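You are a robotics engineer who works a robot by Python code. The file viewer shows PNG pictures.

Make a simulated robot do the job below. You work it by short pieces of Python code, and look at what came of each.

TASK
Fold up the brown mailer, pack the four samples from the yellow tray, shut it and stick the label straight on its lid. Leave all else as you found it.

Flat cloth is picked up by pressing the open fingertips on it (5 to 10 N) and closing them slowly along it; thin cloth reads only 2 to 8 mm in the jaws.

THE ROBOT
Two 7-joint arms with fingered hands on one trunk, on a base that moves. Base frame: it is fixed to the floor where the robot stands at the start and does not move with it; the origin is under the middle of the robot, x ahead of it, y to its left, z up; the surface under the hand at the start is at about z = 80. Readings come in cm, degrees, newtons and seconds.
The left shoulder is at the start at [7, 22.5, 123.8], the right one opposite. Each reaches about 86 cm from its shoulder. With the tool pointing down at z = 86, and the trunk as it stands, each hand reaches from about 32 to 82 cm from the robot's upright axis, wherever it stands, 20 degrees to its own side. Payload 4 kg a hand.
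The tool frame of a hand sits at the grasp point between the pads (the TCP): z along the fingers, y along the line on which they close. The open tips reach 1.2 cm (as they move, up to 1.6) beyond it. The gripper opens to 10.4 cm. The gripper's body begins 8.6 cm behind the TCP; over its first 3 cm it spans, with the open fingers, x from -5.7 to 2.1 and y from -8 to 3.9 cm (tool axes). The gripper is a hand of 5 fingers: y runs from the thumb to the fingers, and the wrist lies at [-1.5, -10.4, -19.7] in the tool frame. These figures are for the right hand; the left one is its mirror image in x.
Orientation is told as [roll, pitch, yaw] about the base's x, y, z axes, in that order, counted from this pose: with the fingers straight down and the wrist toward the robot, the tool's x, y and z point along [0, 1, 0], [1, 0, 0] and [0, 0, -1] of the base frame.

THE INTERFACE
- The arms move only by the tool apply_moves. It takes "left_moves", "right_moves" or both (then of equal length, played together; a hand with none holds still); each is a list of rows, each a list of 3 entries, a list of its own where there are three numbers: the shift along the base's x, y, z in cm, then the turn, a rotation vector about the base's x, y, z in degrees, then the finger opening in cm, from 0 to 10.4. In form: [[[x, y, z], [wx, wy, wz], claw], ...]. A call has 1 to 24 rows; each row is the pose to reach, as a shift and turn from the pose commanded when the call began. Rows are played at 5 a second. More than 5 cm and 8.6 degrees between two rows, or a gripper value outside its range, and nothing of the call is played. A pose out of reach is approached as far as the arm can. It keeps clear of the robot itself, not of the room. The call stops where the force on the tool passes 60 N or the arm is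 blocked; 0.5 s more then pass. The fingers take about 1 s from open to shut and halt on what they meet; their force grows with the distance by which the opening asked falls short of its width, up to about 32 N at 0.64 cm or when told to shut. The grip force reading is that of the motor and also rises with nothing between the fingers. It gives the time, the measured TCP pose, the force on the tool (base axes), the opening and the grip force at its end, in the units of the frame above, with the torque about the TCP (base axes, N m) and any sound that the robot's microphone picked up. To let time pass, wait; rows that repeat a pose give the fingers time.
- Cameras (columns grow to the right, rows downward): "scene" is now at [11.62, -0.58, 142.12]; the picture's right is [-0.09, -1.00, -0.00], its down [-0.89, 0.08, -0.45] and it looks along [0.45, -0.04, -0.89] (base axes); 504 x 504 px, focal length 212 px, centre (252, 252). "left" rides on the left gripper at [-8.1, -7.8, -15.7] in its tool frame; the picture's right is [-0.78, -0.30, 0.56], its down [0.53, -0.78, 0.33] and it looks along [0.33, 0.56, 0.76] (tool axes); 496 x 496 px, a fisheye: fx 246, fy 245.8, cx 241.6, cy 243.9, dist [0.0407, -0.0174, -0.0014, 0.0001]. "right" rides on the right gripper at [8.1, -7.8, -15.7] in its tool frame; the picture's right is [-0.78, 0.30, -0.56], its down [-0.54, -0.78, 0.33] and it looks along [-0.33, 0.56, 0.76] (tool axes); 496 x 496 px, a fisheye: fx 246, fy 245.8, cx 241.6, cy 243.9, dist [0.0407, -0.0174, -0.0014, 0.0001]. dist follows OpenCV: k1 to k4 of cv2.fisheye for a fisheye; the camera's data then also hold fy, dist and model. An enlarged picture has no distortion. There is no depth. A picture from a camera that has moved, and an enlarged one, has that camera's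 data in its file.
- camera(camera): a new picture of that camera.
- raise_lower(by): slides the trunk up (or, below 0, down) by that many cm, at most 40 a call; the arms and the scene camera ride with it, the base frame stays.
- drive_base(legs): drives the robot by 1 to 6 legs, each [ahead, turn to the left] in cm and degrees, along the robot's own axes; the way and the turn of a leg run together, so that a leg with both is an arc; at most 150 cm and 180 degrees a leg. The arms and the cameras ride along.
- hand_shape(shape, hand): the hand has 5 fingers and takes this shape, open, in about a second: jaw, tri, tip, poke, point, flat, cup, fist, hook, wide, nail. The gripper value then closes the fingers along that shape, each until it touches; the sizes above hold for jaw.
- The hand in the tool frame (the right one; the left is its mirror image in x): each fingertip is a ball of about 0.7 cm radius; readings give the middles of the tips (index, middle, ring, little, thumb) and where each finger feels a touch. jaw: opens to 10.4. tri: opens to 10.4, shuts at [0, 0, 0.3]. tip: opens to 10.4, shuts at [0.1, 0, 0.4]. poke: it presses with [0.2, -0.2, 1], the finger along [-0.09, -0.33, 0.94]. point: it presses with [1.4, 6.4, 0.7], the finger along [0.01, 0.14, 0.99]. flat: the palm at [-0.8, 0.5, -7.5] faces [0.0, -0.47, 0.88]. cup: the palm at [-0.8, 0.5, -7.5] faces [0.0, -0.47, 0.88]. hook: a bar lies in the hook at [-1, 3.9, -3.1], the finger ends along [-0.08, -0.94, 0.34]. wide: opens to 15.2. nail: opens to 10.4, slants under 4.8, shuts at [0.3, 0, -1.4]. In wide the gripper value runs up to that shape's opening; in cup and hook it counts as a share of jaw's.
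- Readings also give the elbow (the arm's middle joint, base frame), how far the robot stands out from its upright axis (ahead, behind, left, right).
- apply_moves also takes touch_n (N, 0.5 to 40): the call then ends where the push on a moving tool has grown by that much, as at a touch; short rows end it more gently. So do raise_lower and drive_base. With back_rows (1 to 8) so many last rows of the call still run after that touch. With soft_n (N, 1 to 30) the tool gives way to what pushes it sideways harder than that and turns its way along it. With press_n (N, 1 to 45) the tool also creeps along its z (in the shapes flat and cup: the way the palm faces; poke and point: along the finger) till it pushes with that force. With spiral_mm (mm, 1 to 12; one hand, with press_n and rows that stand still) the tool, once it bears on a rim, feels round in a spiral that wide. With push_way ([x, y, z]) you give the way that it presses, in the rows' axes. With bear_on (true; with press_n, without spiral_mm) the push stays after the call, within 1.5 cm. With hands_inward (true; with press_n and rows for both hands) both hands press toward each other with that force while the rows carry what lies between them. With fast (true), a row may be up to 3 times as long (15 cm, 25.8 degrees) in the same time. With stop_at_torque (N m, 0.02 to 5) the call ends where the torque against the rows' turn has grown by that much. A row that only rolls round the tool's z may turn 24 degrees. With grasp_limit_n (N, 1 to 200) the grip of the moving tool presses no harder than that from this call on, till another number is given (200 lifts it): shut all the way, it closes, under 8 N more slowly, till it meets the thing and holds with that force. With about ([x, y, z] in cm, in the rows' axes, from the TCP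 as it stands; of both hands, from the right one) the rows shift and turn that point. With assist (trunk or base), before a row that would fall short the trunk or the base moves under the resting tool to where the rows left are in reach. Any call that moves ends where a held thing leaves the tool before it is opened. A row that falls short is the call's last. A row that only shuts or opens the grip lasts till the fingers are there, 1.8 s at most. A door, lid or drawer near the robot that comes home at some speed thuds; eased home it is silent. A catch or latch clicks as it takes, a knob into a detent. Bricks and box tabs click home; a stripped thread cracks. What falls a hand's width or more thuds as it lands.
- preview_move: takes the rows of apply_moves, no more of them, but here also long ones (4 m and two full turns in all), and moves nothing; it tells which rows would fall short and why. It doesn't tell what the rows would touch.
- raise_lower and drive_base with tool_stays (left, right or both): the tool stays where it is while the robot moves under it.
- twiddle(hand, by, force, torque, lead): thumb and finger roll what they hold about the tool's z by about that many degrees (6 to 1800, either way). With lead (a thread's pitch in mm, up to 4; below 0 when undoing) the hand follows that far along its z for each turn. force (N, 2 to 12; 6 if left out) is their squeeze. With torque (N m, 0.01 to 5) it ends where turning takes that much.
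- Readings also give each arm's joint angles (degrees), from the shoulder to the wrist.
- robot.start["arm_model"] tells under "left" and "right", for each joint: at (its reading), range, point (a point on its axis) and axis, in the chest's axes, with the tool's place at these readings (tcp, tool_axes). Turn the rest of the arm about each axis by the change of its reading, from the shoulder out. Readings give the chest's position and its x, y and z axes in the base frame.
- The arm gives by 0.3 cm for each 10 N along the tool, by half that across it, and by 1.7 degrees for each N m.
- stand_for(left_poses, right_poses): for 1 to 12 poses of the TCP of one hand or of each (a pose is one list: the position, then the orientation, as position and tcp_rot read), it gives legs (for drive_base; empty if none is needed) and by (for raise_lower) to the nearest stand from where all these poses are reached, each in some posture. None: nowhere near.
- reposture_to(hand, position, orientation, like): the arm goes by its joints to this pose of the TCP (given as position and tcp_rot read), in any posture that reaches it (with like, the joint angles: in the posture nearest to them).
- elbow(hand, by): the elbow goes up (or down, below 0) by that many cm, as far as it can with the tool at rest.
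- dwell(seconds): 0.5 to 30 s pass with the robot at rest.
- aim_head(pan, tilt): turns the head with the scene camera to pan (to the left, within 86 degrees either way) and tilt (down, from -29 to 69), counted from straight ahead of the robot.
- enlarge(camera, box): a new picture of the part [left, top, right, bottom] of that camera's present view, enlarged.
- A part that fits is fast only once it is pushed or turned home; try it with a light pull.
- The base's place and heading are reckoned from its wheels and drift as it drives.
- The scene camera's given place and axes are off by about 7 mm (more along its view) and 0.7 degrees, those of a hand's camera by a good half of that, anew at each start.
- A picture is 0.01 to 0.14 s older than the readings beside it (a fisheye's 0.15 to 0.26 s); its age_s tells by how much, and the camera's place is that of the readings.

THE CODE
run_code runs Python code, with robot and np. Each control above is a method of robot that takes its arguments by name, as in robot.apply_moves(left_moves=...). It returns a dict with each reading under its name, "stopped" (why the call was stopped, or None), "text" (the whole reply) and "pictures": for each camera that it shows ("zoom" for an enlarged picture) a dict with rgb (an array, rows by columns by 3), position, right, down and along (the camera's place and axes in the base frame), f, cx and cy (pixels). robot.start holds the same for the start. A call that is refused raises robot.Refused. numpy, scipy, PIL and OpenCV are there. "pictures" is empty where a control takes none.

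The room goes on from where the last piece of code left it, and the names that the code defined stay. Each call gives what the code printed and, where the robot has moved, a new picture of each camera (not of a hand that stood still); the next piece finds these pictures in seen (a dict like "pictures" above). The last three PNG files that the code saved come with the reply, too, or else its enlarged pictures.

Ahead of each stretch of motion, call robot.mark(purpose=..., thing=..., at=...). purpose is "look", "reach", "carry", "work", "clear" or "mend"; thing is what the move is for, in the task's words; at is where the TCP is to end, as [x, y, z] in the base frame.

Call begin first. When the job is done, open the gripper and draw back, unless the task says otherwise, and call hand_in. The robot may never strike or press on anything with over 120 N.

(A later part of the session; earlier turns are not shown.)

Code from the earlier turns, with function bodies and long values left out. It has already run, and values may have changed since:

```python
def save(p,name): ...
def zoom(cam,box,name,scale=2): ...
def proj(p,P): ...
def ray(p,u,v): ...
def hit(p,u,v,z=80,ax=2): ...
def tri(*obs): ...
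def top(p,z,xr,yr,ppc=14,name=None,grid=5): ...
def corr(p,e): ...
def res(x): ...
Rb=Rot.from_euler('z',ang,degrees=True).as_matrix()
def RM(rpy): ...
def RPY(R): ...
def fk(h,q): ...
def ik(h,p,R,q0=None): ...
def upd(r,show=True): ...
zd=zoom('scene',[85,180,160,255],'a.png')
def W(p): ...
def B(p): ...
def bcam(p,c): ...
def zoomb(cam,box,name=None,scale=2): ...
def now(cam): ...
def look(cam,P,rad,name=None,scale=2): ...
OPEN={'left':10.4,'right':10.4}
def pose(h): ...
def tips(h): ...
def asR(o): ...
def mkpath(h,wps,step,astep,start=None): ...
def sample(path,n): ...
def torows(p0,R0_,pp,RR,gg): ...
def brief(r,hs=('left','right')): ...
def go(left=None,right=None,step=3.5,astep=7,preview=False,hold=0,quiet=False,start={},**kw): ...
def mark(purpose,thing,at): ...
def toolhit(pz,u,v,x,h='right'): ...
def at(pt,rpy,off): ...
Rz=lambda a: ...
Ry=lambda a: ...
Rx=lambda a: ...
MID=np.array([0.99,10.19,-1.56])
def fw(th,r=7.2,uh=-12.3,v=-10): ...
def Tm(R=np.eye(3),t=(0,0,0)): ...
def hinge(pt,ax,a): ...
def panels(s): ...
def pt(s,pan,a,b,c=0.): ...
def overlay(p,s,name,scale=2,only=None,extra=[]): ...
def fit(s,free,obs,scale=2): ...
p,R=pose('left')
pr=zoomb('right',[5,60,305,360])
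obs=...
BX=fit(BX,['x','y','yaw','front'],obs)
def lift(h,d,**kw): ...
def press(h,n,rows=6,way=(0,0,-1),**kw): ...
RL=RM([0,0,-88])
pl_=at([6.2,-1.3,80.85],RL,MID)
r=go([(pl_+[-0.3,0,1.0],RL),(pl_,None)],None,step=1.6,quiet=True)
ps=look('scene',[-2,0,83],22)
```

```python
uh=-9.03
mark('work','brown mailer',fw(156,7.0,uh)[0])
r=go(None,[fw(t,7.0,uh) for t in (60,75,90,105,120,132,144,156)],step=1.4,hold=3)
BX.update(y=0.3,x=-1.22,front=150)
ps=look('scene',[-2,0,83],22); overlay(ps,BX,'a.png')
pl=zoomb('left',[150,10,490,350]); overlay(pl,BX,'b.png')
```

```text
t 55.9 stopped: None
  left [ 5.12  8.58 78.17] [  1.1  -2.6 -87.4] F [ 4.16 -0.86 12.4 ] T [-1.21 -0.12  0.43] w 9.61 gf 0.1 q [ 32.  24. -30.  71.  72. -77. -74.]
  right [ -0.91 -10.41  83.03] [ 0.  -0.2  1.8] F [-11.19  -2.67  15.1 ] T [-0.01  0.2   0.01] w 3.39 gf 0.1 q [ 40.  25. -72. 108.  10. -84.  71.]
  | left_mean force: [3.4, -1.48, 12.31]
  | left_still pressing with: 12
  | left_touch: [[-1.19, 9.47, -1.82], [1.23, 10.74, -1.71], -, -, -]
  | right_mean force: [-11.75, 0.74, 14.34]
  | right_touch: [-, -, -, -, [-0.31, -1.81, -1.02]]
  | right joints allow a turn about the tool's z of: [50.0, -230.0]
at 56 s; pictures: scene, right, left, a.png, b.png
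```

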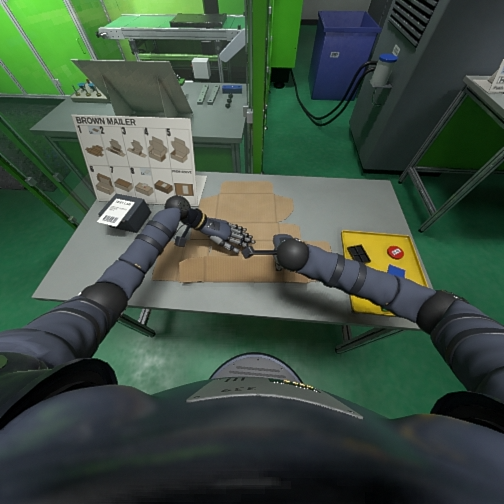

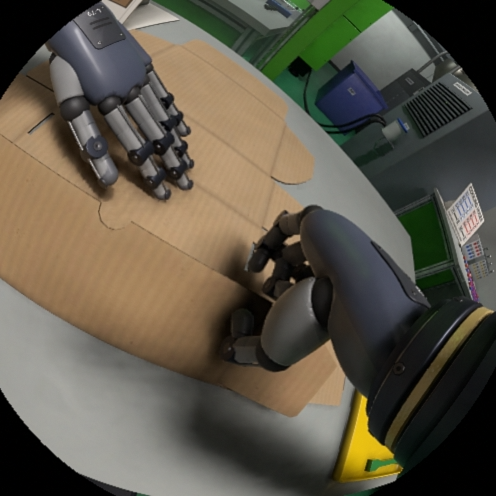

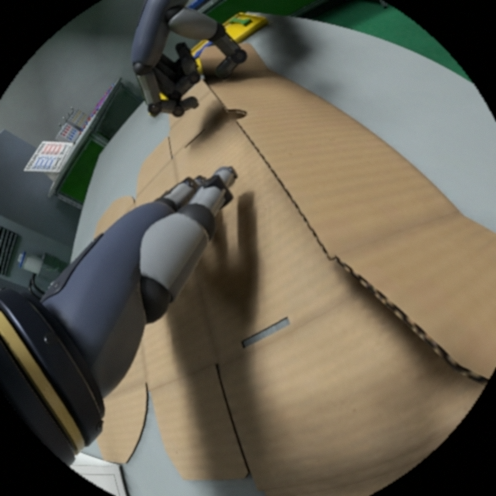

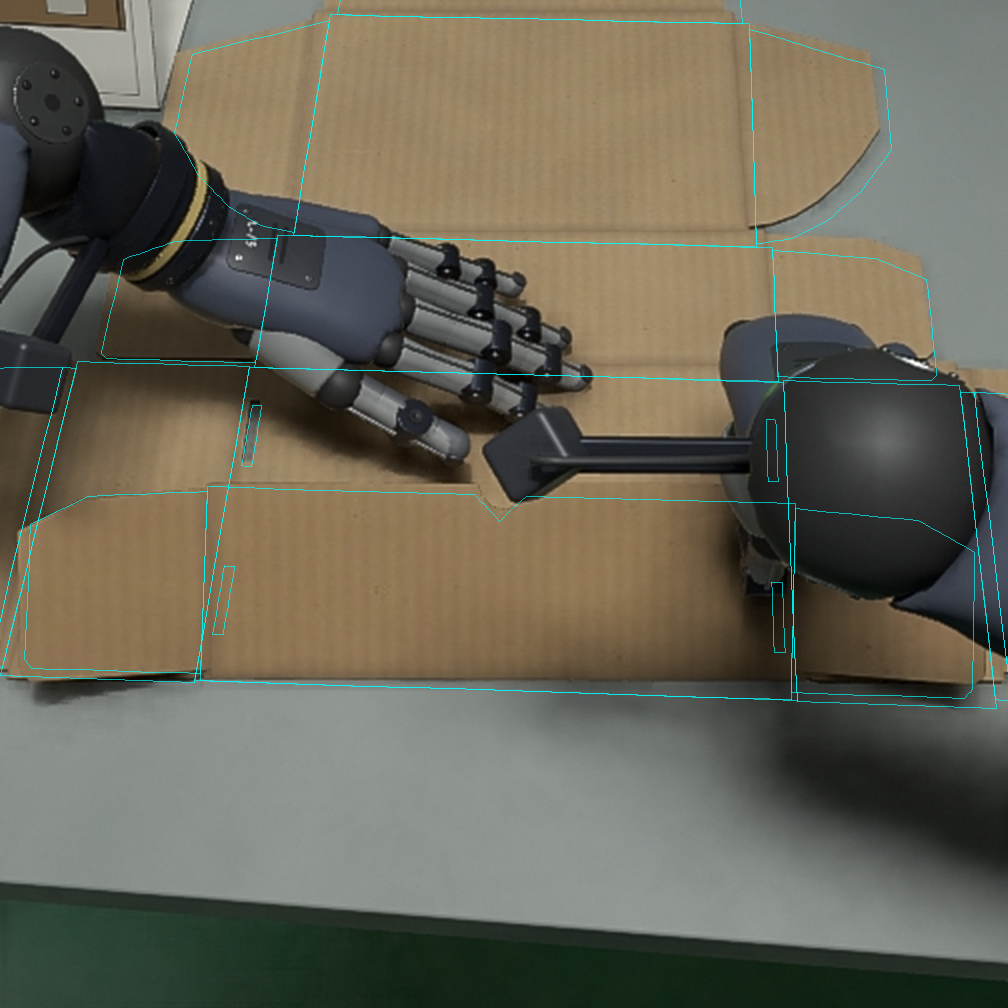

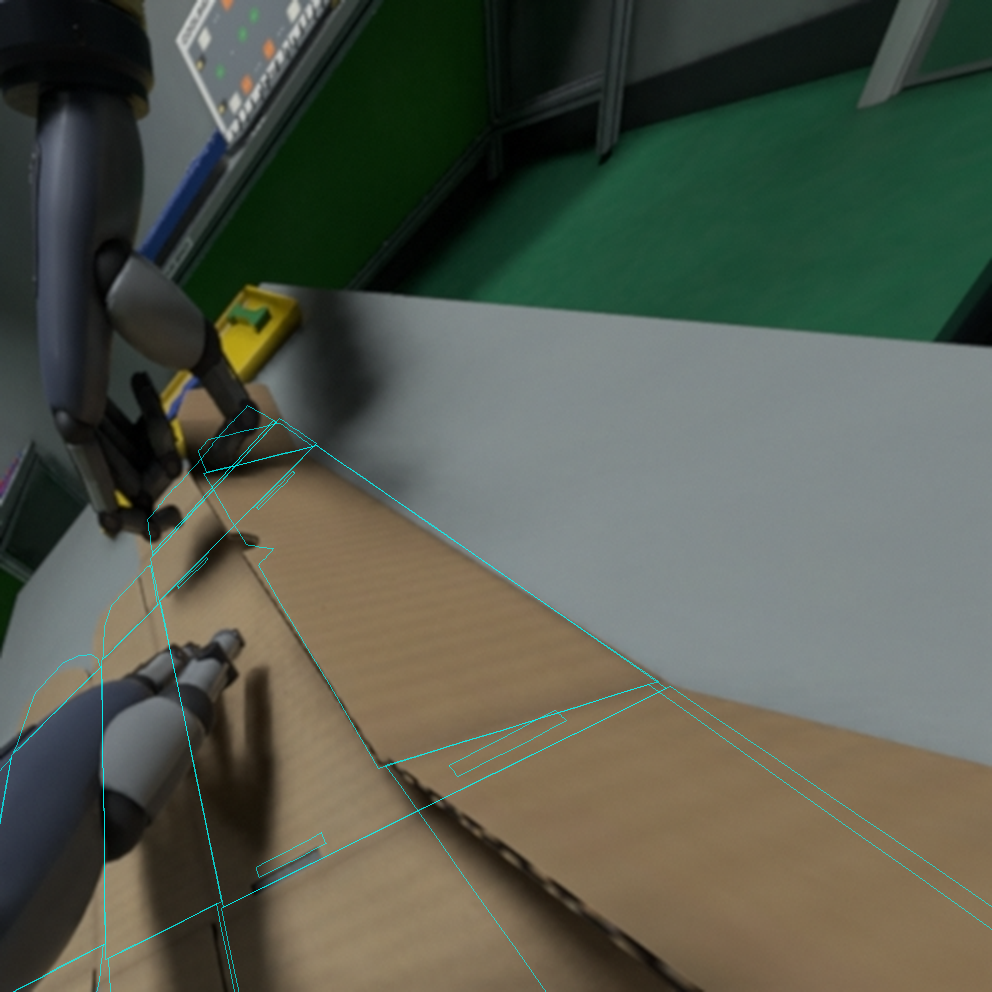

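```python
uh=-8.3
mark('clear','brown mailer',fw(76,7.2,uh)[0])
r=go(None,[fw(t,7.2,uh) for t in (138,120,104,90,76)],step=1.6,hold=3)
BX.update(front=80,x=-0.7,yaw=4.3)
ps=look('scene',[-2,0,83],24); overlay(ps,BX,'a.png')
pl=zoomb('left',[150,10,490,350]); overlay(pl,BX,'b.png')
pr=zoomb('right',[5,60,305,360]); overlay(pr,BX,'c.png')
```

```text
t 58.3 stopped: None
  left [ 5.32  8.53 78.34] [  0.9  -2.8 -87.3] F [ 2.8  -0.81 13.1 ] T [-1.33 -0.11  0.37] w 0.0 gf 0.1 q [ 32.  24. -30.  71.  72. -77. -74.]
  right [ -7.86 -10.37  84.73] [ 0.1 -3.7  1.3] F [-0.06 -0.53 -0.2 ] T [ 0.02  0.03 -0.02] w 3.2 gf 0.0 q [ 35.  27. -77. 123.   0. -94.  78.]
  | left_mean force: [3.47, -2.79, 13.07]
  | left_still pressing with: 12
  | left_touch: [-, [1.12, 10.59, -1.64], -, -, -]
  | right_mean force: [-0.31, -0.05, 0.25]
  | right joints allow a turn about the tool's z of: [30.0, -270.0]
at 58 s; pictures: scene, right, left, a.png, b.png, c.png
```

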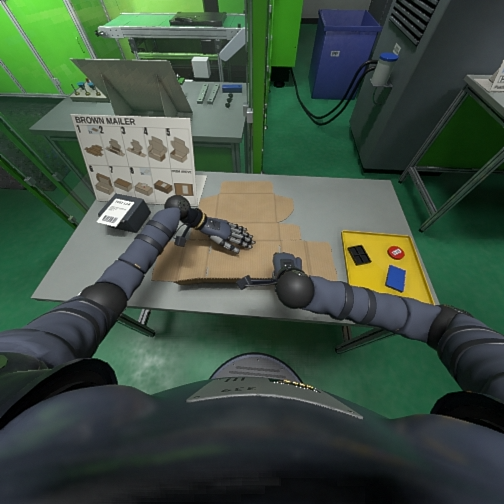

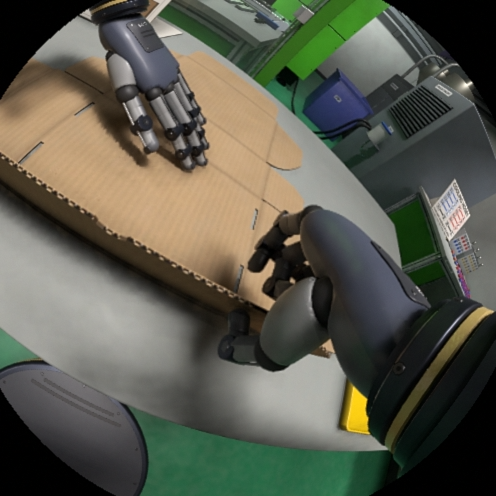

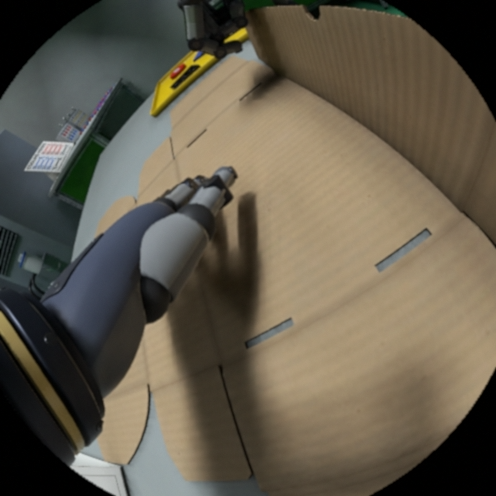

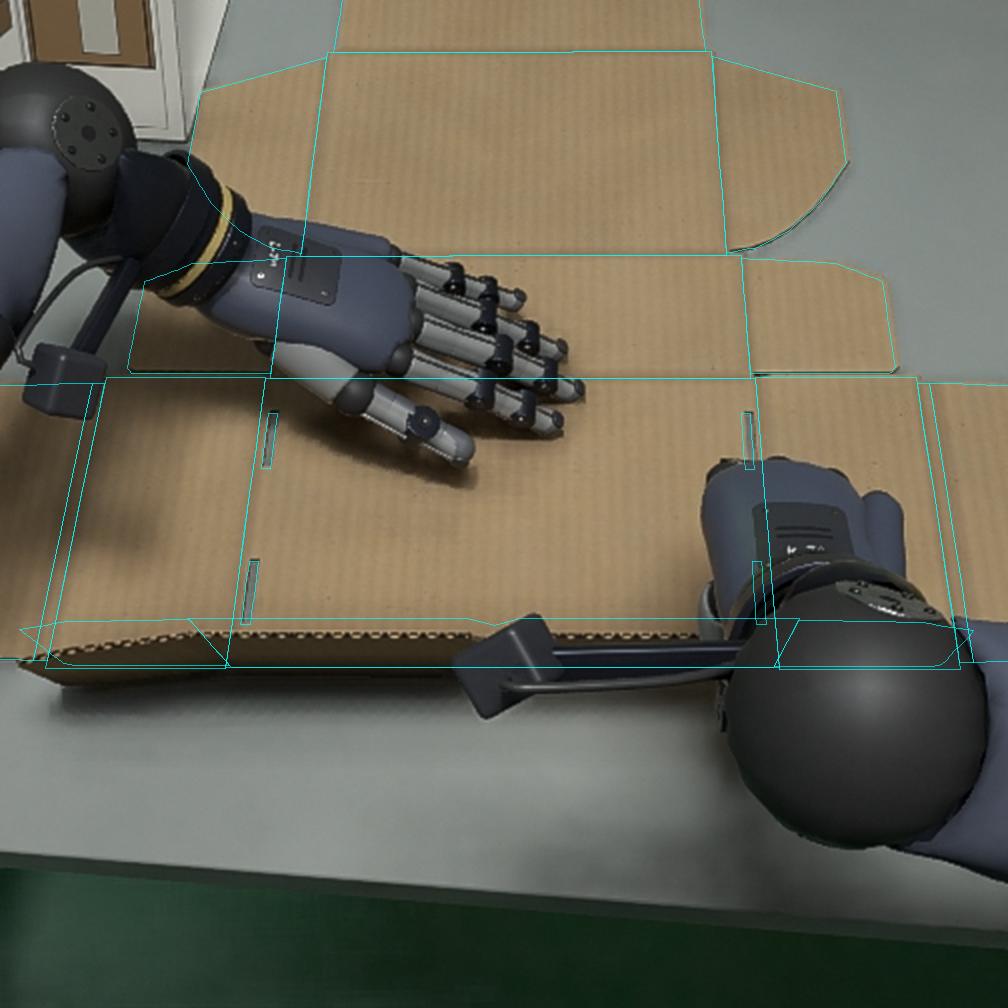

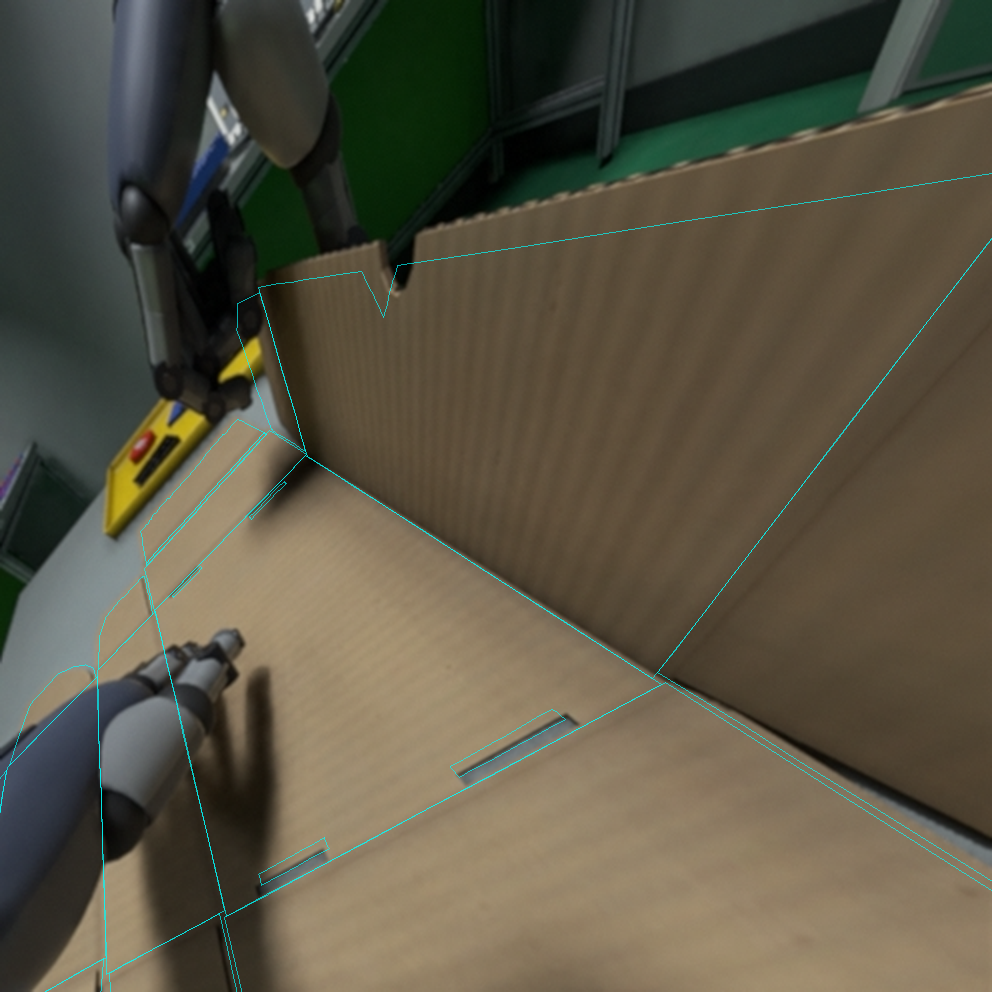

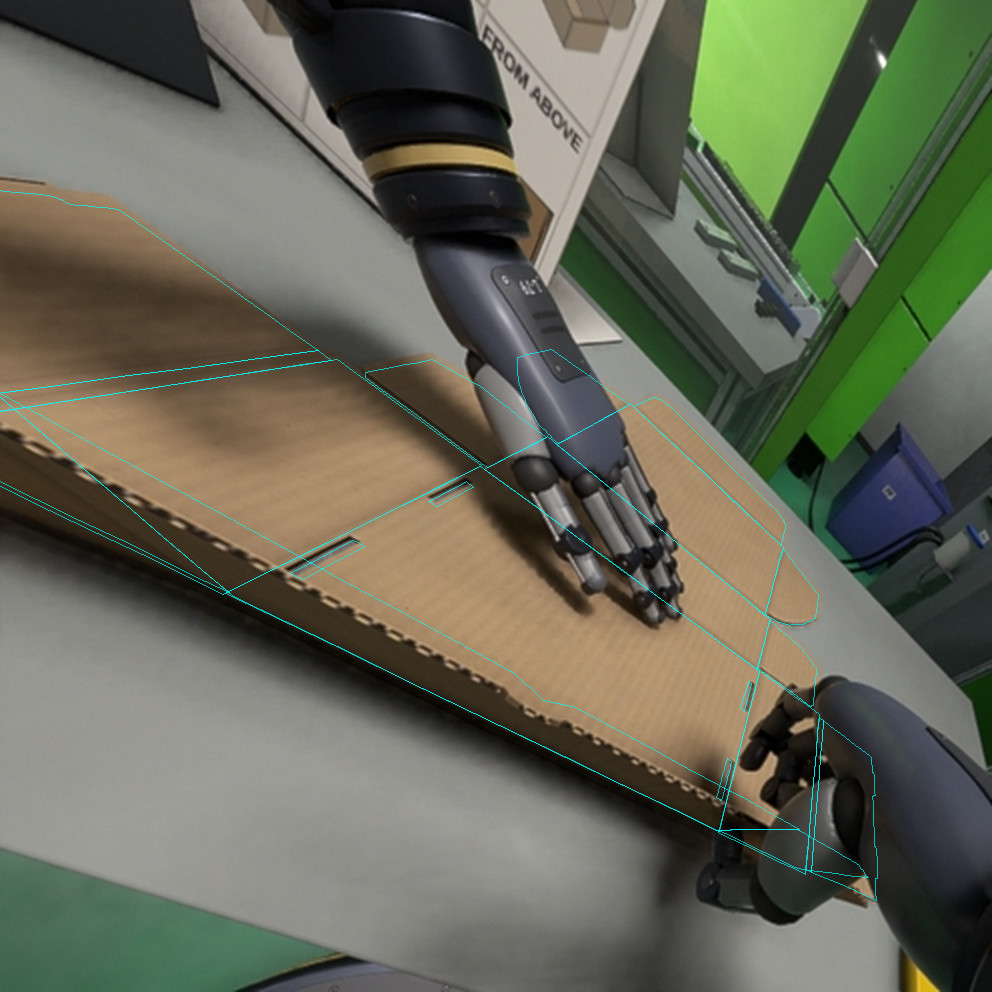

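```python
obs=[(ps,'floor',-2.63,12.2,255,560),(ps,'floor',-6,12.2,246,624),(ps,'floor',6,-12.2,747,412),(ps,'floor',2.63,-12.2,750,468),(ps,'lid',16.7,-11.8,728,250),(ps,'wingR',23.4,-19.1,846,162),(ps,'floor',6,12.2,274,411),
(pl,'front',-16.5,1.1,415,231),(pl,'front',-16.5,-1.1,384,241),(pr,'front',-16.5,1.1,508,692),(pr,'front',-16.5,-1.1,553,724),(ps,'feL',-14.68,20.22,18,662)]
BX=fit(BX,['x','y','yaw','front','feL'],obs)
d1=zoomb('scene',[88,180,163,255],'a.png')
d2=zoomb('right',[20,30,200,210],'b.png')
d0=bcam(zd,'scene')
for u,v in [(700,718),(330,638),(186,291)]: print(hit(d0,u/2,v/2,80.05))
```

```text
{'x': -0.66, 'y': 0.26, 'yaw': 4.34, 'front': 74.19, 'feL': -5.58} res cm [0.03 0.03 0.05 0.04 0.15 0.05 0.1  0.95 0.83 0.26 0.49 0.02]
[ 7.97 41.36 80.05]
[ 9.94 52.9  80.05]
[22.85 63.35 80.05]
at 58 s; pictures: a.png, b.png
```

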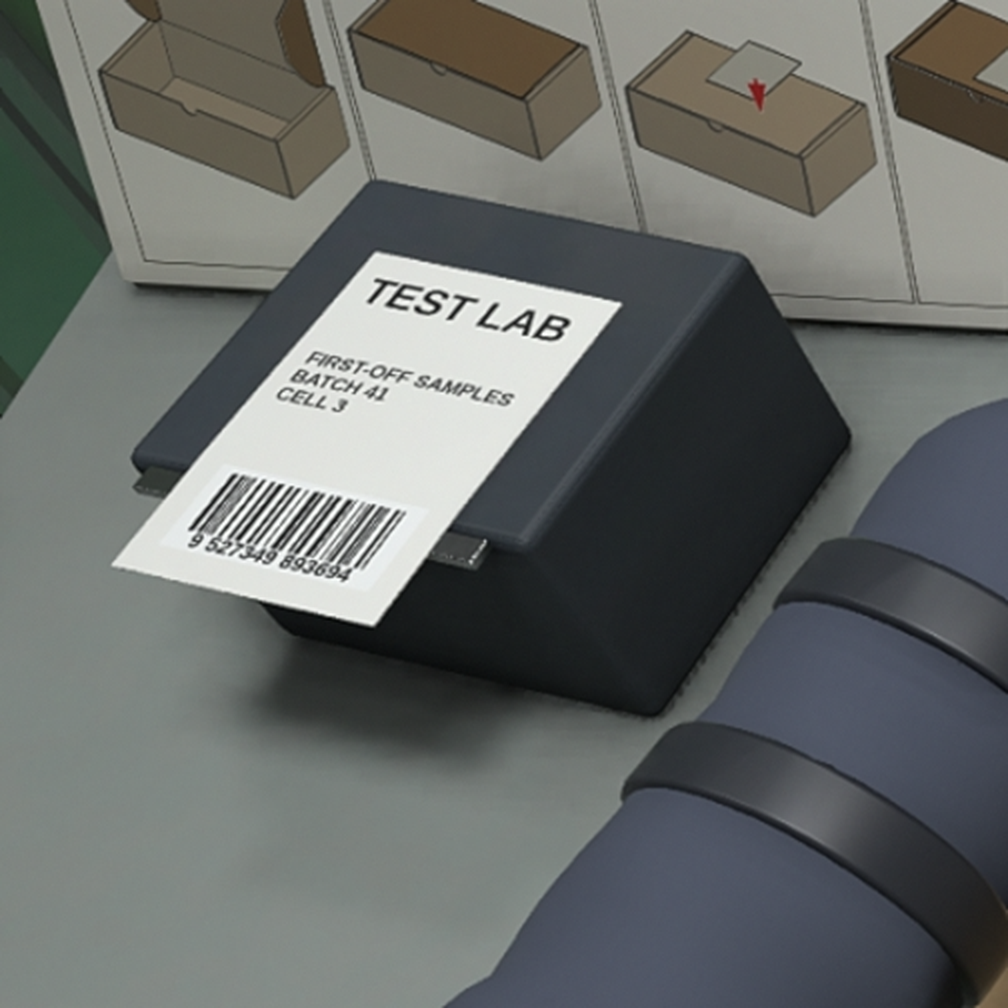

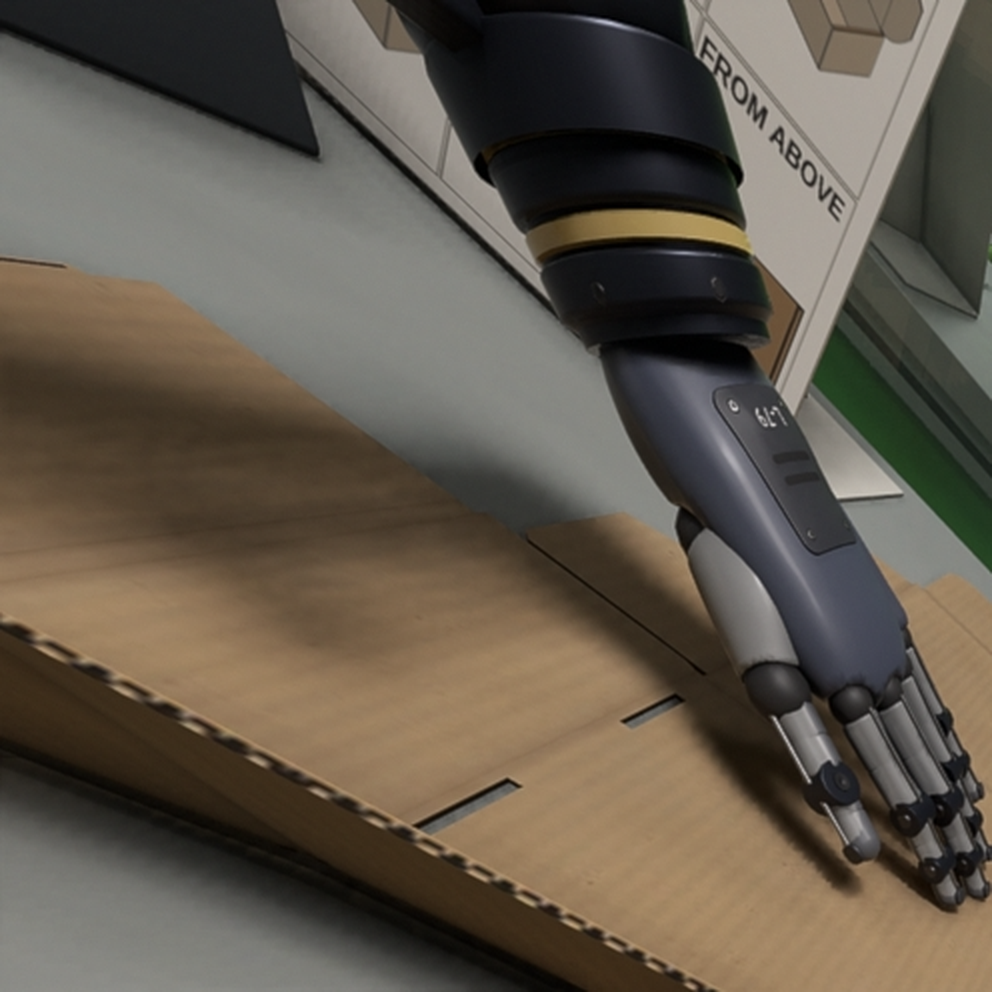

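```python
for z in (87,88,89): print(z,hit(d1,525/2,548/2,z),hit(d1,748/2,255/2,z))
print(hit(d1,665/2,714/2,80.05),hit(d1,851/2,442/2,80.05))
PIN=np.array([0.3,0,-1.4])
def bp(s,a,b,z): return Rz(s['yaw'])@np.array([a,b,0.])+[s['x'],s['y'],z]
g0=bp(BX,-10.33,-3,87.05); o0=[0,-17,4.3]
g1=np.array([-18.3,-4.2,96.5]); o1=[0,-20,1]
w=[(at(g0,o0,PIN),o0,3.2),(at(g0+[0,0,3],o0,PIN),o0),(at(g1,o1,PIN),o1),(at(g1+[-1,0,-9.4],o0,PIN),[0,-17,1])]
go(None,w,preview=True)
ol=[0,-5,-72]
go([(pose('left')[0]+[0,0,3],None),(at([14.5,21.5,86],ol,MID),ol),(at([15,20,81.2],ol,MID),ol),(at([16.6,14.6,81.0],ol,MID),ol)],None,preview=True)
```

```text
87 [ 8.03 41.58 87.  ] [18.75 39.56 87.  ]
88 [ 7.24 40.74 88.  ] [17.77 38.75 88.  ]
89 [ 6.44 39.89 89.  ] [16.78 37.94 89.  ]
[ 8.01 41.2  80.05] [18.25 39.4  80.05]
10 rows; right hand would fall short: row 6, 7, 8, 9, 10 (row 6: the arm would meet the robot's body; short by 2.9 cm and 1.0 degrees; another posture of the arm reaches the last pose; with assist the robot looks for a place from which the rows are in reach)
right fingertips at the last pose, as now bent (base frame): [[25.1, -4.8, 87.8], [21.4, -5.0, 90.2], [20.5, -6.4, 90.9], [19.9, -7.4, 91.5], [20.7, -3.7, 86.5]]
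12 rows; every row is in reach
left fingertips at the last pose, as now bent (base frame): [[59.9, 5.3, 80.5], [62.2, 4.4, 80.0], [64.4, 5.3, 80.3], [66.5, 7.6, 81.6], [56.9, 9.3, 82.6]]
at 58 s; pictures: scene
```

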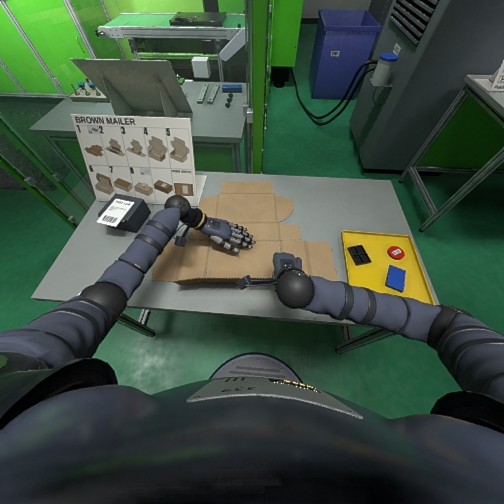

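```python
for (u,z,pt_) in [(-17.5,96,-5),(-16,96,-10),(-16,96,-3),(-15,95.5,-10)]:
    g1=np.array([u,-4.2,z]); o1=[0,pt_,1]
    w=[(at(g0,o0,PIN),o0,3.2),(at(g0+[0,0,3],o0,PIN),o0),(at(g1,o1,PIN),o1),(at([u-1,-4.2,87.1],o0,PIN),[0,-12,1])]
    print(u,z,pt_); r_=go(None,w,preview=True)
```

```text
-17.5 96 -5
10 rows; right hand would fall short: row 8, 9, 10 (row 8: the arm would meet the robot's body; short by 0.6 cm and 1.0 degrees; the last pose is in reach with the trunk moved by 5.0 cm; with assist the robot looks for a place from which the rows are in reach)
right fingertips at the last pose, as now bent (base frame): [[26.0, -5.0, 87.7], [22.5, -5.3, 90.3], [21.7, -6.7, 91.1], [21.2, -7.7, 91.7], [21.5, -3.9, 86.8]]
-16 96 -10
10 rows; right hand would fall short: row 9, 10 (row 9: the arm would meet the robot's body; short by 2.8 cm and 1.0 degrees; another posture of the arm reaches the last pose; with assist the robot looks for a place from which the rows are in reach)
right fingertips at the last pose, as now bent (base frame): [[27.4, -5.4, 87.7], [23.9, -5.7, 90.3], [23.1, -7.1, 91.1], [22.6, -8.1, 91.7], [23.0, -4.3, 86.8]]
-16 96 -3
10 rows; right hand would fall short: row 10 (row 10: the arm would meet the robot's body; short by 3.0 cm and 2.0 degrees; another posture of the arm reaches the last pose; with assist the robot looks for a place from which the rows are in reach)
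right fingertips at the last pose, as now bent (base frame): [[27.4, -5.4, 87.7], [23.9, -5.7, 90.3], [23.1, -7.1, 91.1], [22.6, -8.1, 91.7], [23.0, -4.3, 86.8]]
-15 95.5 -10
9 rows; every row is in reach
right fingertips at the last pose, as now bent (base frame): [[28.4, -5.7, 87.7], [24.9, -5.9, 90.3], [24.1, -7.4, 91.1], [23.6, -8.4, 91.7], [23.9, -4.6, 86.8]]
at 58 s; pictures: scene
```

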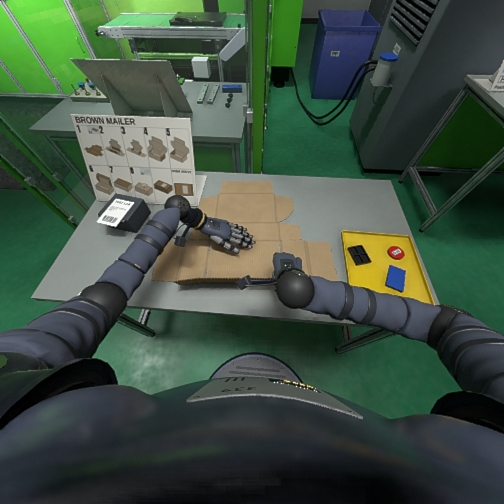

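```python
ol=[0,-3,-62]
mark('reach','brown mailer',at(g0,o0,PIN))
lift('left',[0,0,3])
r=go([(at([10,10,88],[0,-2,-76],MID),[0,-2,-76]),(at([16,24,89.5],ol,MID),ol)],[(at(bp(BX,-10.2,-7,87.0),[0,-12,3.5],PIN),[0,-12,3.5]),(at(g0,o0,PIN),o0,3.2)],step=3,hold=1)
r=go(None,[(None,None,0)],grasp_limit_n=12,hold=2)
print(tips('right'))
pr=look('right',pose('right')[0],8,'a.png')
```

```text
t 62.3 stopped: None
  left [10.28 32.53 87.42] [ -0.3  -2.7 -62. ] F [-0.42  0.41 -0.1 ] T [-0.04  0.02 -0.01] w 0.0 gf 0.0 q [ 39.  40. -15.  59.  79. -83. -72.]
  right [-10.34  -3.58  85.67] [  0.1 -16.8   4.1] F [-0.24 -0.27 -0.6 ] T [ 0.02  0.01 -0.03] w 3.21 gf 0.0 q [ 32.  17. -88. 120. -21. -98.  81.]
  | left joints allow a turn about the tool's z of: [40.0, -220.0]
  | right joints allow a turn about the tool's z of: [50.0, -110.0]
t 64.8 stopped: None
  left [10.27 32.55 87.41] [ -0.3  -2.7 -62. ] F [ 0.26  0.17 -0.2 ] T [ 0.02 -0.   -0.04] w 0.0 gf 0.1 q [ 39.  40. -15.  59.  79. -83. -72.]
  right [-10.47  -3.6   85.68] [  0.2 -17.    4.2] F [0.6  0.47 1.8 ] T [ 0.01 -0.06  0.02] w 0.15 gf 12.3 q [ 32.  17. -88. 120. -21. -98.  81.]
  | left_mean force: [0.04, 0.17, -0.03]
  | right_mean force: [0.04, 0.02, 0.48]
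  | right_touch: [[-0.01, -0.03, -1.06], -, -, -, [0.31, -0.4, -1.57]]
  | right joints allow a turn about the tool's z of: [50.0, -110.0]
[[-10.38  -3.11  87.23]
 [-12.39  -4.73  90.9 ]
 [-12.8   -6.28  91.51]
 [-12.93  -7.41  92.03]
 [-11.8   -3.39  86.95]]
at 65 s; pictures: scene, right, left, a.png
```

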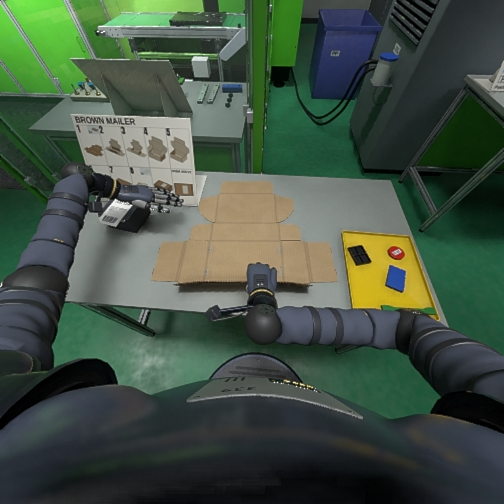

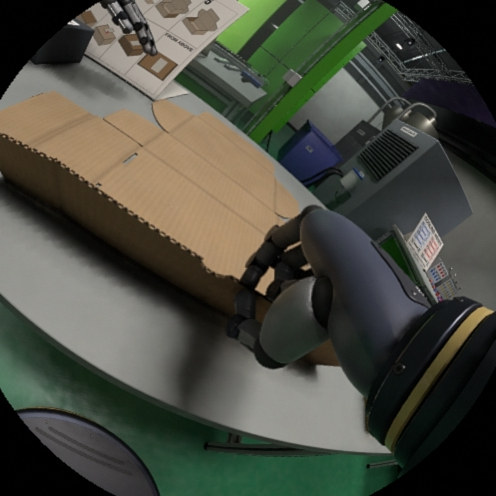

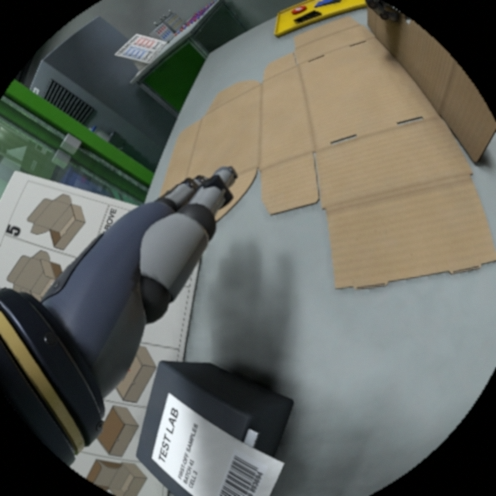

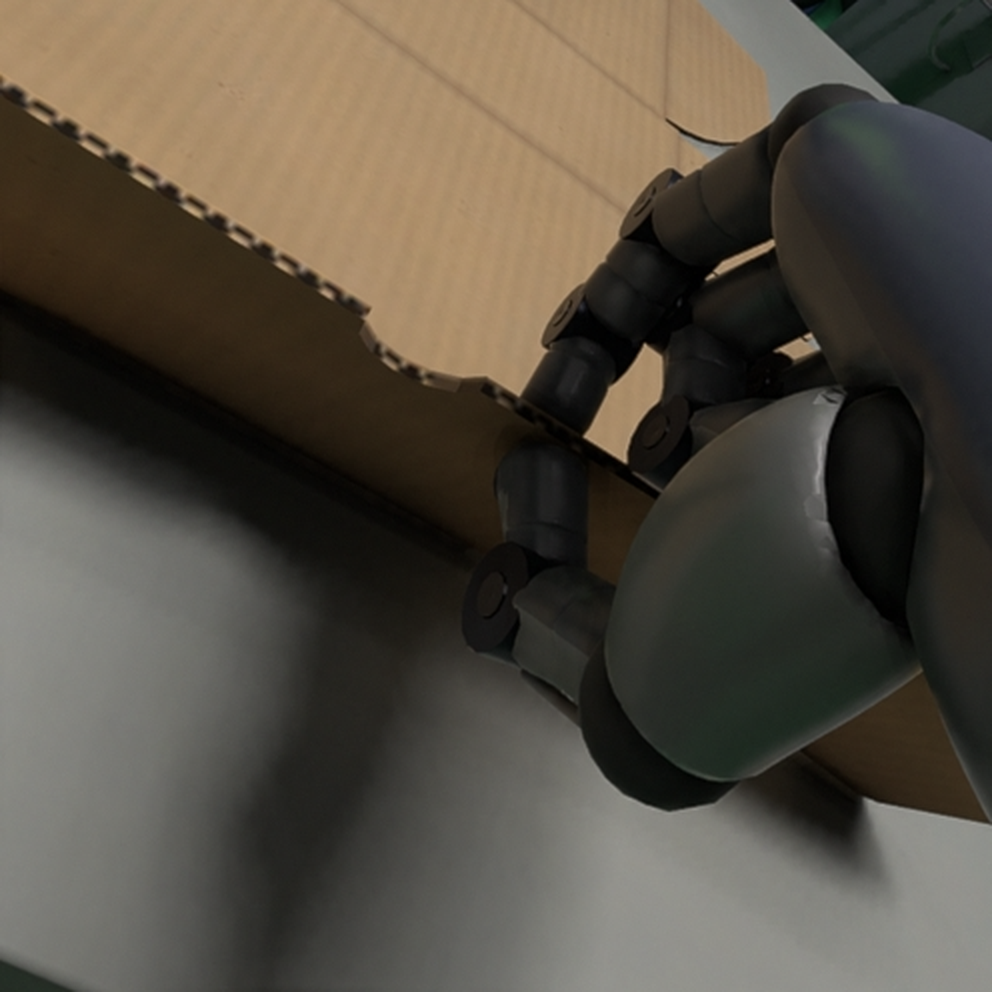

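```python
dl=zoomb('left',[130,345,300,495],'c.png')
g1=np.array([-15.2,-3.3,96.0]); o1=[0,-11,3]
mark('carry','brown mailer',at(g1,o1,PIN))
r=go(None,[(at(g0+[-1.0,0,3],o0,PIN),o0),(at(g1,o1,PIN),o1)],step=1.6,hold=2)
T=dict(BX); T.update(x=-5.3,z=7.4,pitch=10.5,yaw=3.8)
ps=look('scene',[3,5,86],32); overlay(ps,T,'a.png')
pl=zoomb('left',[150,30,490,370]); overlay(pl,T,'b.png')
```

```text
t 67.0 stopped: None
  left [10.27 32.55 87.42] [ -0.3  -2.7 -62. ] F [-0.69 -0.91  0.3 ] T [0.   0.02 0.  ] w 0.0 gf 0.1 q [ 39.  40. -15.  59.  79. -83. -72.]
  right [-14.89  -3.65  94.65] [ -0.1 -11.1   2.9] F [-0.26 -0.17 -1.1 ] T [ 0.01 -0.02  0.  ] w 0.0 gf 12.3 q [  20.    5.  -72.  134.  -27. -115.   56.]
  | left_mean force: [0.19, 0.04, 0.21]
  | right_mean force: [0.14, 0.04, -0.05]
  | right_touch: [[0.12, 0.03, -0.94], -, -, -, [0.11, -0.22, -1.1]]
  | right joints allow a turn about the tool's z of: [0.0, -300.0]
at 67 s; pictures: scene, right, c.png, a.png, b.png
```

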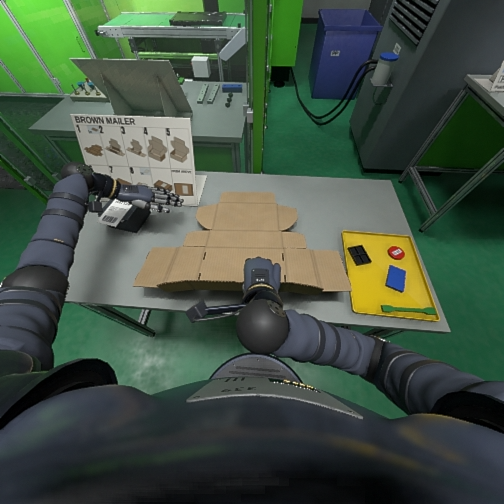

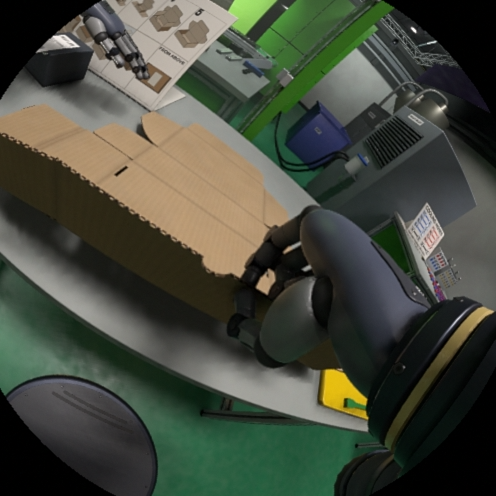

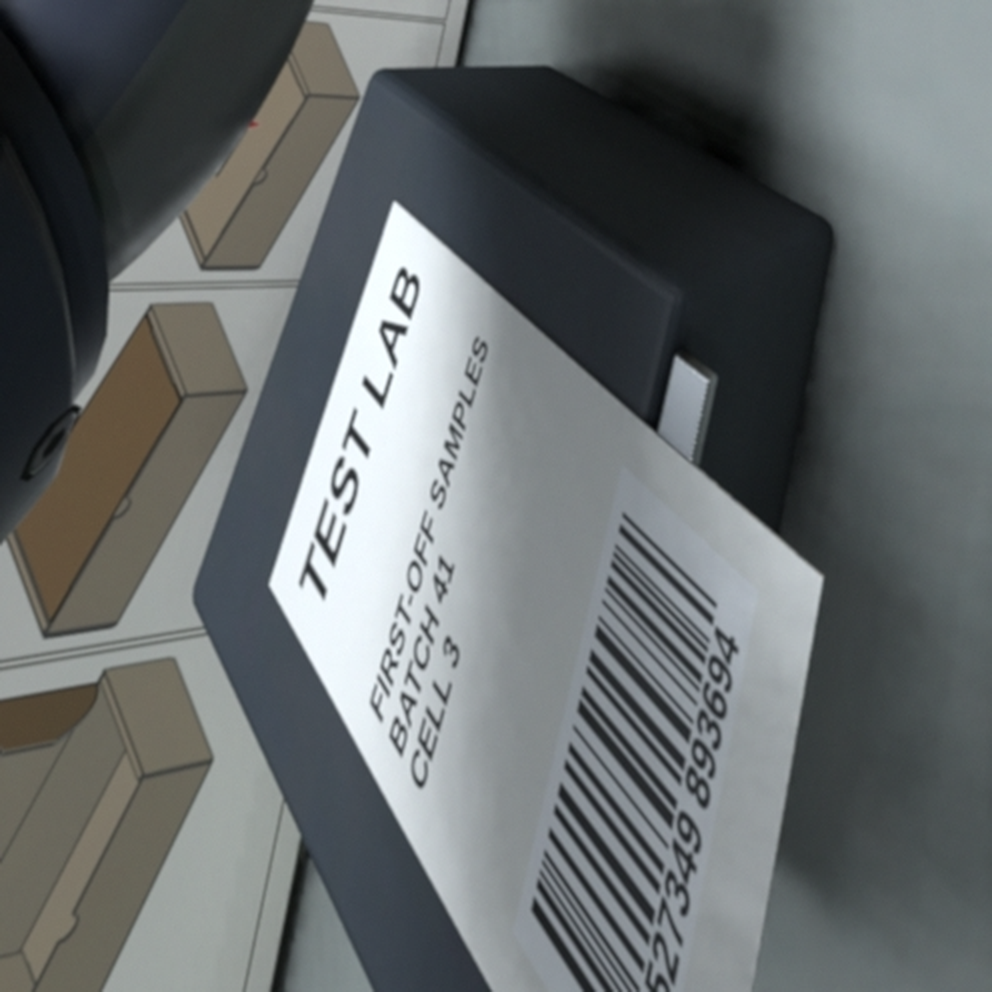

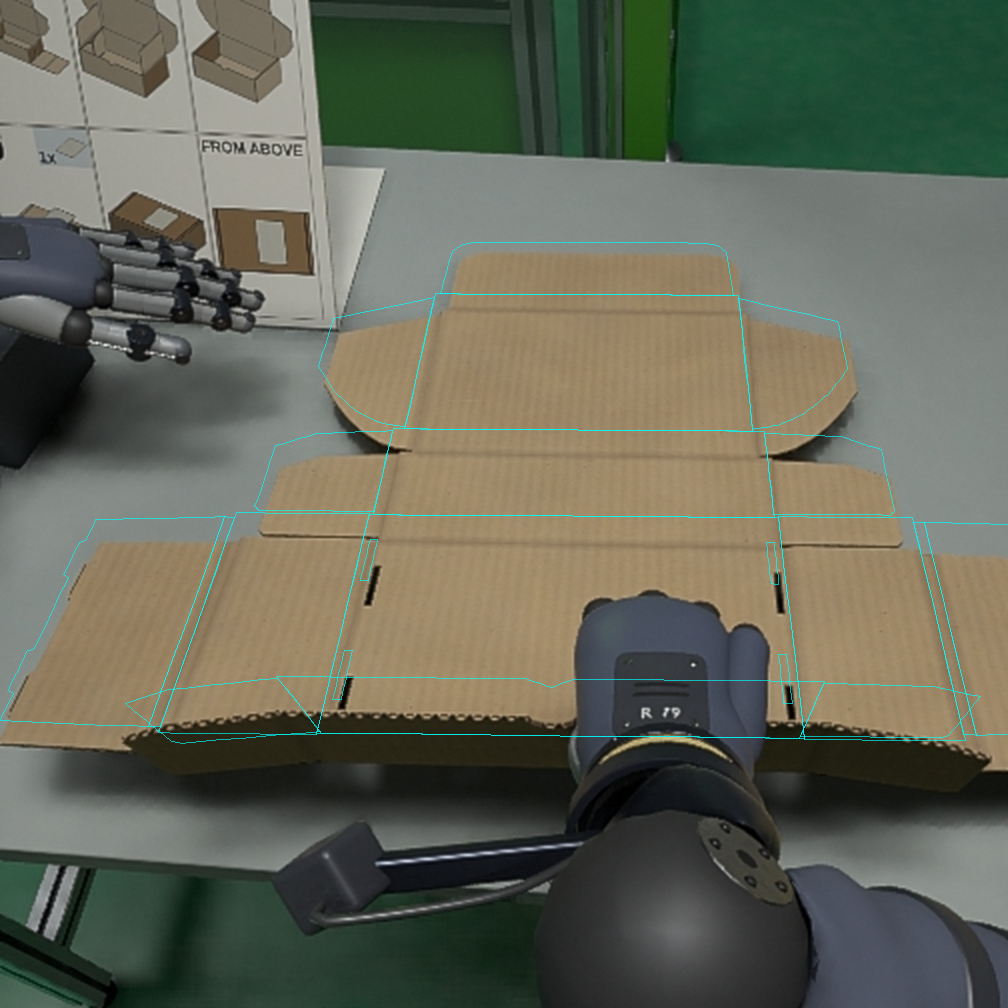

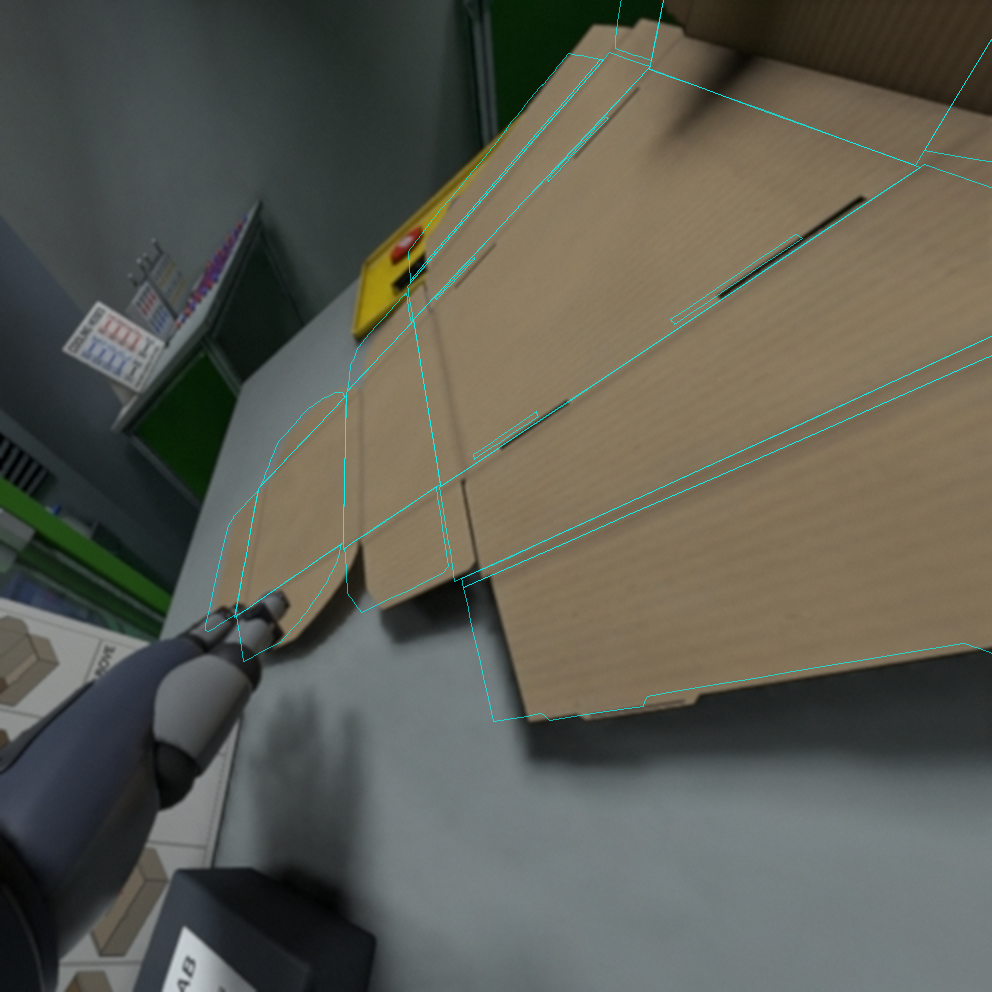

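```python
obs=[(ps,'floor',6,12.2,377,566),(ps,'floor',2.63,12.2,368,604),(ps,'floor',-2.63,12.2,350,677),(ps,'floor',2.63,-12.2,781,612),(ps,'floor',6,-12.2,776,573),(ps,'floor',-2.63,-12.2,789,686),
(ps,'lid',16.7,11.8,411,450),(ps,'lid',16.7,-11.8,759,456),(ps,'wingR',23.4,-19.1,857,391),(ps,'wingR',29.25,-19.1,847,341),(ps,'wingL',23.4,19.1,323,383),(ps,'wingL',29.25,19.1,337,334),(ps,'inL',7.6,29.95,99,544),(ps,'inL',-7.6,29.95,2,742),(ps,'beL',8.5,12.6,376,537),(ps,'beR',8.5,-12.6,781,545),
(pl,'inL',7.6,29.95,527,720),(pl,'floor',-6,12.2,864,198),(pl,'floor',-2.63,12.2,719,297),(pl,'floor',6,12.2,501,447),(pl,'floor',2.63,12.2,568,402),(pl,'beL',8.5,12.6,462,480),(pl,'lid',16.7,11.8,359,543),(pl,'beL',14.68,20.22,382,609),(pl,'wingL',23.4,19.1,286,644),(pl,'inR',-7.6,-29.95,594,25)]
T=fit(T,['x','y','z','roll','pitch','yaw','back','lid'],obs)
for n,pan,a,b in [('wing1','wingL',23.4,19.1),('wing2','wingL',29.25,19.1),('wing0','wingL',20.4,17.3),('ear','beL',14.68,20.22),('ear2','beL',15.95,17.75),('tuck','tuck',40.2,0),('inL','inL',7.6,29.95),('hingeF','floor',-8.2,0),('hingeB','floor',8.2,0)]: print(n,pt(T,pan,a,b))
print('label',[tri((d1,u/2,v/2),(dl,x/2,y/2)) for (u,v),(x,y) in [((622,301),(395,201)),((376,251),(269,584)),((376,627),(824,577))]])
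```

```text
{'x': -6.86, 'y': -0.08, 'z': 7.16, 'roll': 0.0, 'pitch': 13.32, 'yaw': 3.28, 'back': 3.15, 'lid': 1.77} res cm [0.03 0.14 0.17 0.03 0.07 0.22 0.08 0.07 0.11 0.11 0.12 0.06 0.06 0.44 0.1  0.13 0.3  0.45 0.17 0.13 0.12 0.01 0.52 0.24 1.28 0.14]
wing1 [14.98 20.3  82.9 ]
wing2 [20.76 20.63 82.04]
wing0 [12.12 18.34 83.34]
ear [ 6.32 20.93 84.23]
ear2 [ 7.71 18.53 84.  ]
tuck [32.67  2.19 80.44]
inL [-1.19 30.24 85.51]
hingeF [-14.83  -0.54  89.15]
hingeB [ 1.11  0.38 85.37]
label [(array([16.96, 42.54, 86.89]), [0.05, 0.05]), (array([18.76, 50.63, 86.54]), [0.16, 0.16]), (array([ 5.22, 44.6 , 86.86]), [0.19, 0.19])]
at 67 s; pictures: none, as the robot has not moved
```

```python
ol=[0,-10,-66]
w=[(at([15.2,23.2,83.0],ol,MID),ol),(at([15.7,21.6,81.15],ol,MID),ol,None,1.5),(at([17.5,17.4,81.05],ol,MID),ol,None,1.2)]
r_=go(w,None,preview=True)
if 'every row' in r_['text']:
    mark('reach','brown mailer',w[-1][0])
    r=go(w,None,step=2.5,hold=2); print(tips('left'))
    ps=look('scene',[13,19,83],12,'a.png'); pl=look('left',[14,19,82],9,'b.png')
```

```text
8 rows; every row is in reach
left fingertips at the last pose, as now bent (base frame): [[61.9, 7.2, 81.9], [64.3, 6.5, 81.5], [66.4, 7.7, 81.9], [68.2, 10.3, 82.9], [58.3, 11.0, 83.4]]
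t 69.3 stopped: None
  left [12.74 25.79 77.7 ] [  0.3 -10.1 -66.1] F [-1.24 -0.02  0.3 ] T [0.02 0.01 0.  ] w 0.0 gf 0.0 q [ 41.  28. -15.  38.  80. -75. -91.]
  right [-14.88  -3.66  94.7 ] [ -0.1 -11.1   2.8] F [ 0.35 -0.94 -0.6 ] T [-0.01  0.02 -0.06] w 0.0 gf 12.6 q [  20.    5.  -72.  134.  -27. -115.   56.]
  | left_mean force: [-0.06, -0.48, -0.4]
  | right_mean force: [-0.18, -0.15, -1.02]
  | right_touch: [[0.66, 0.02, -1.12], -, -, -, [0.0, -0.27, -0.96]]
  | left joints allow a turn about the tool's z of: [10.0, -200.0]
[[15.34 17.02 81.8 ]
 [17.83 17.03 81.44]
 [19.46 18.65 81.83]
 [20.52 21.77 82.79]
 [10.89 19.9  83.32]]
at 69 s; pictures: scene, left, a.png, b.png
```

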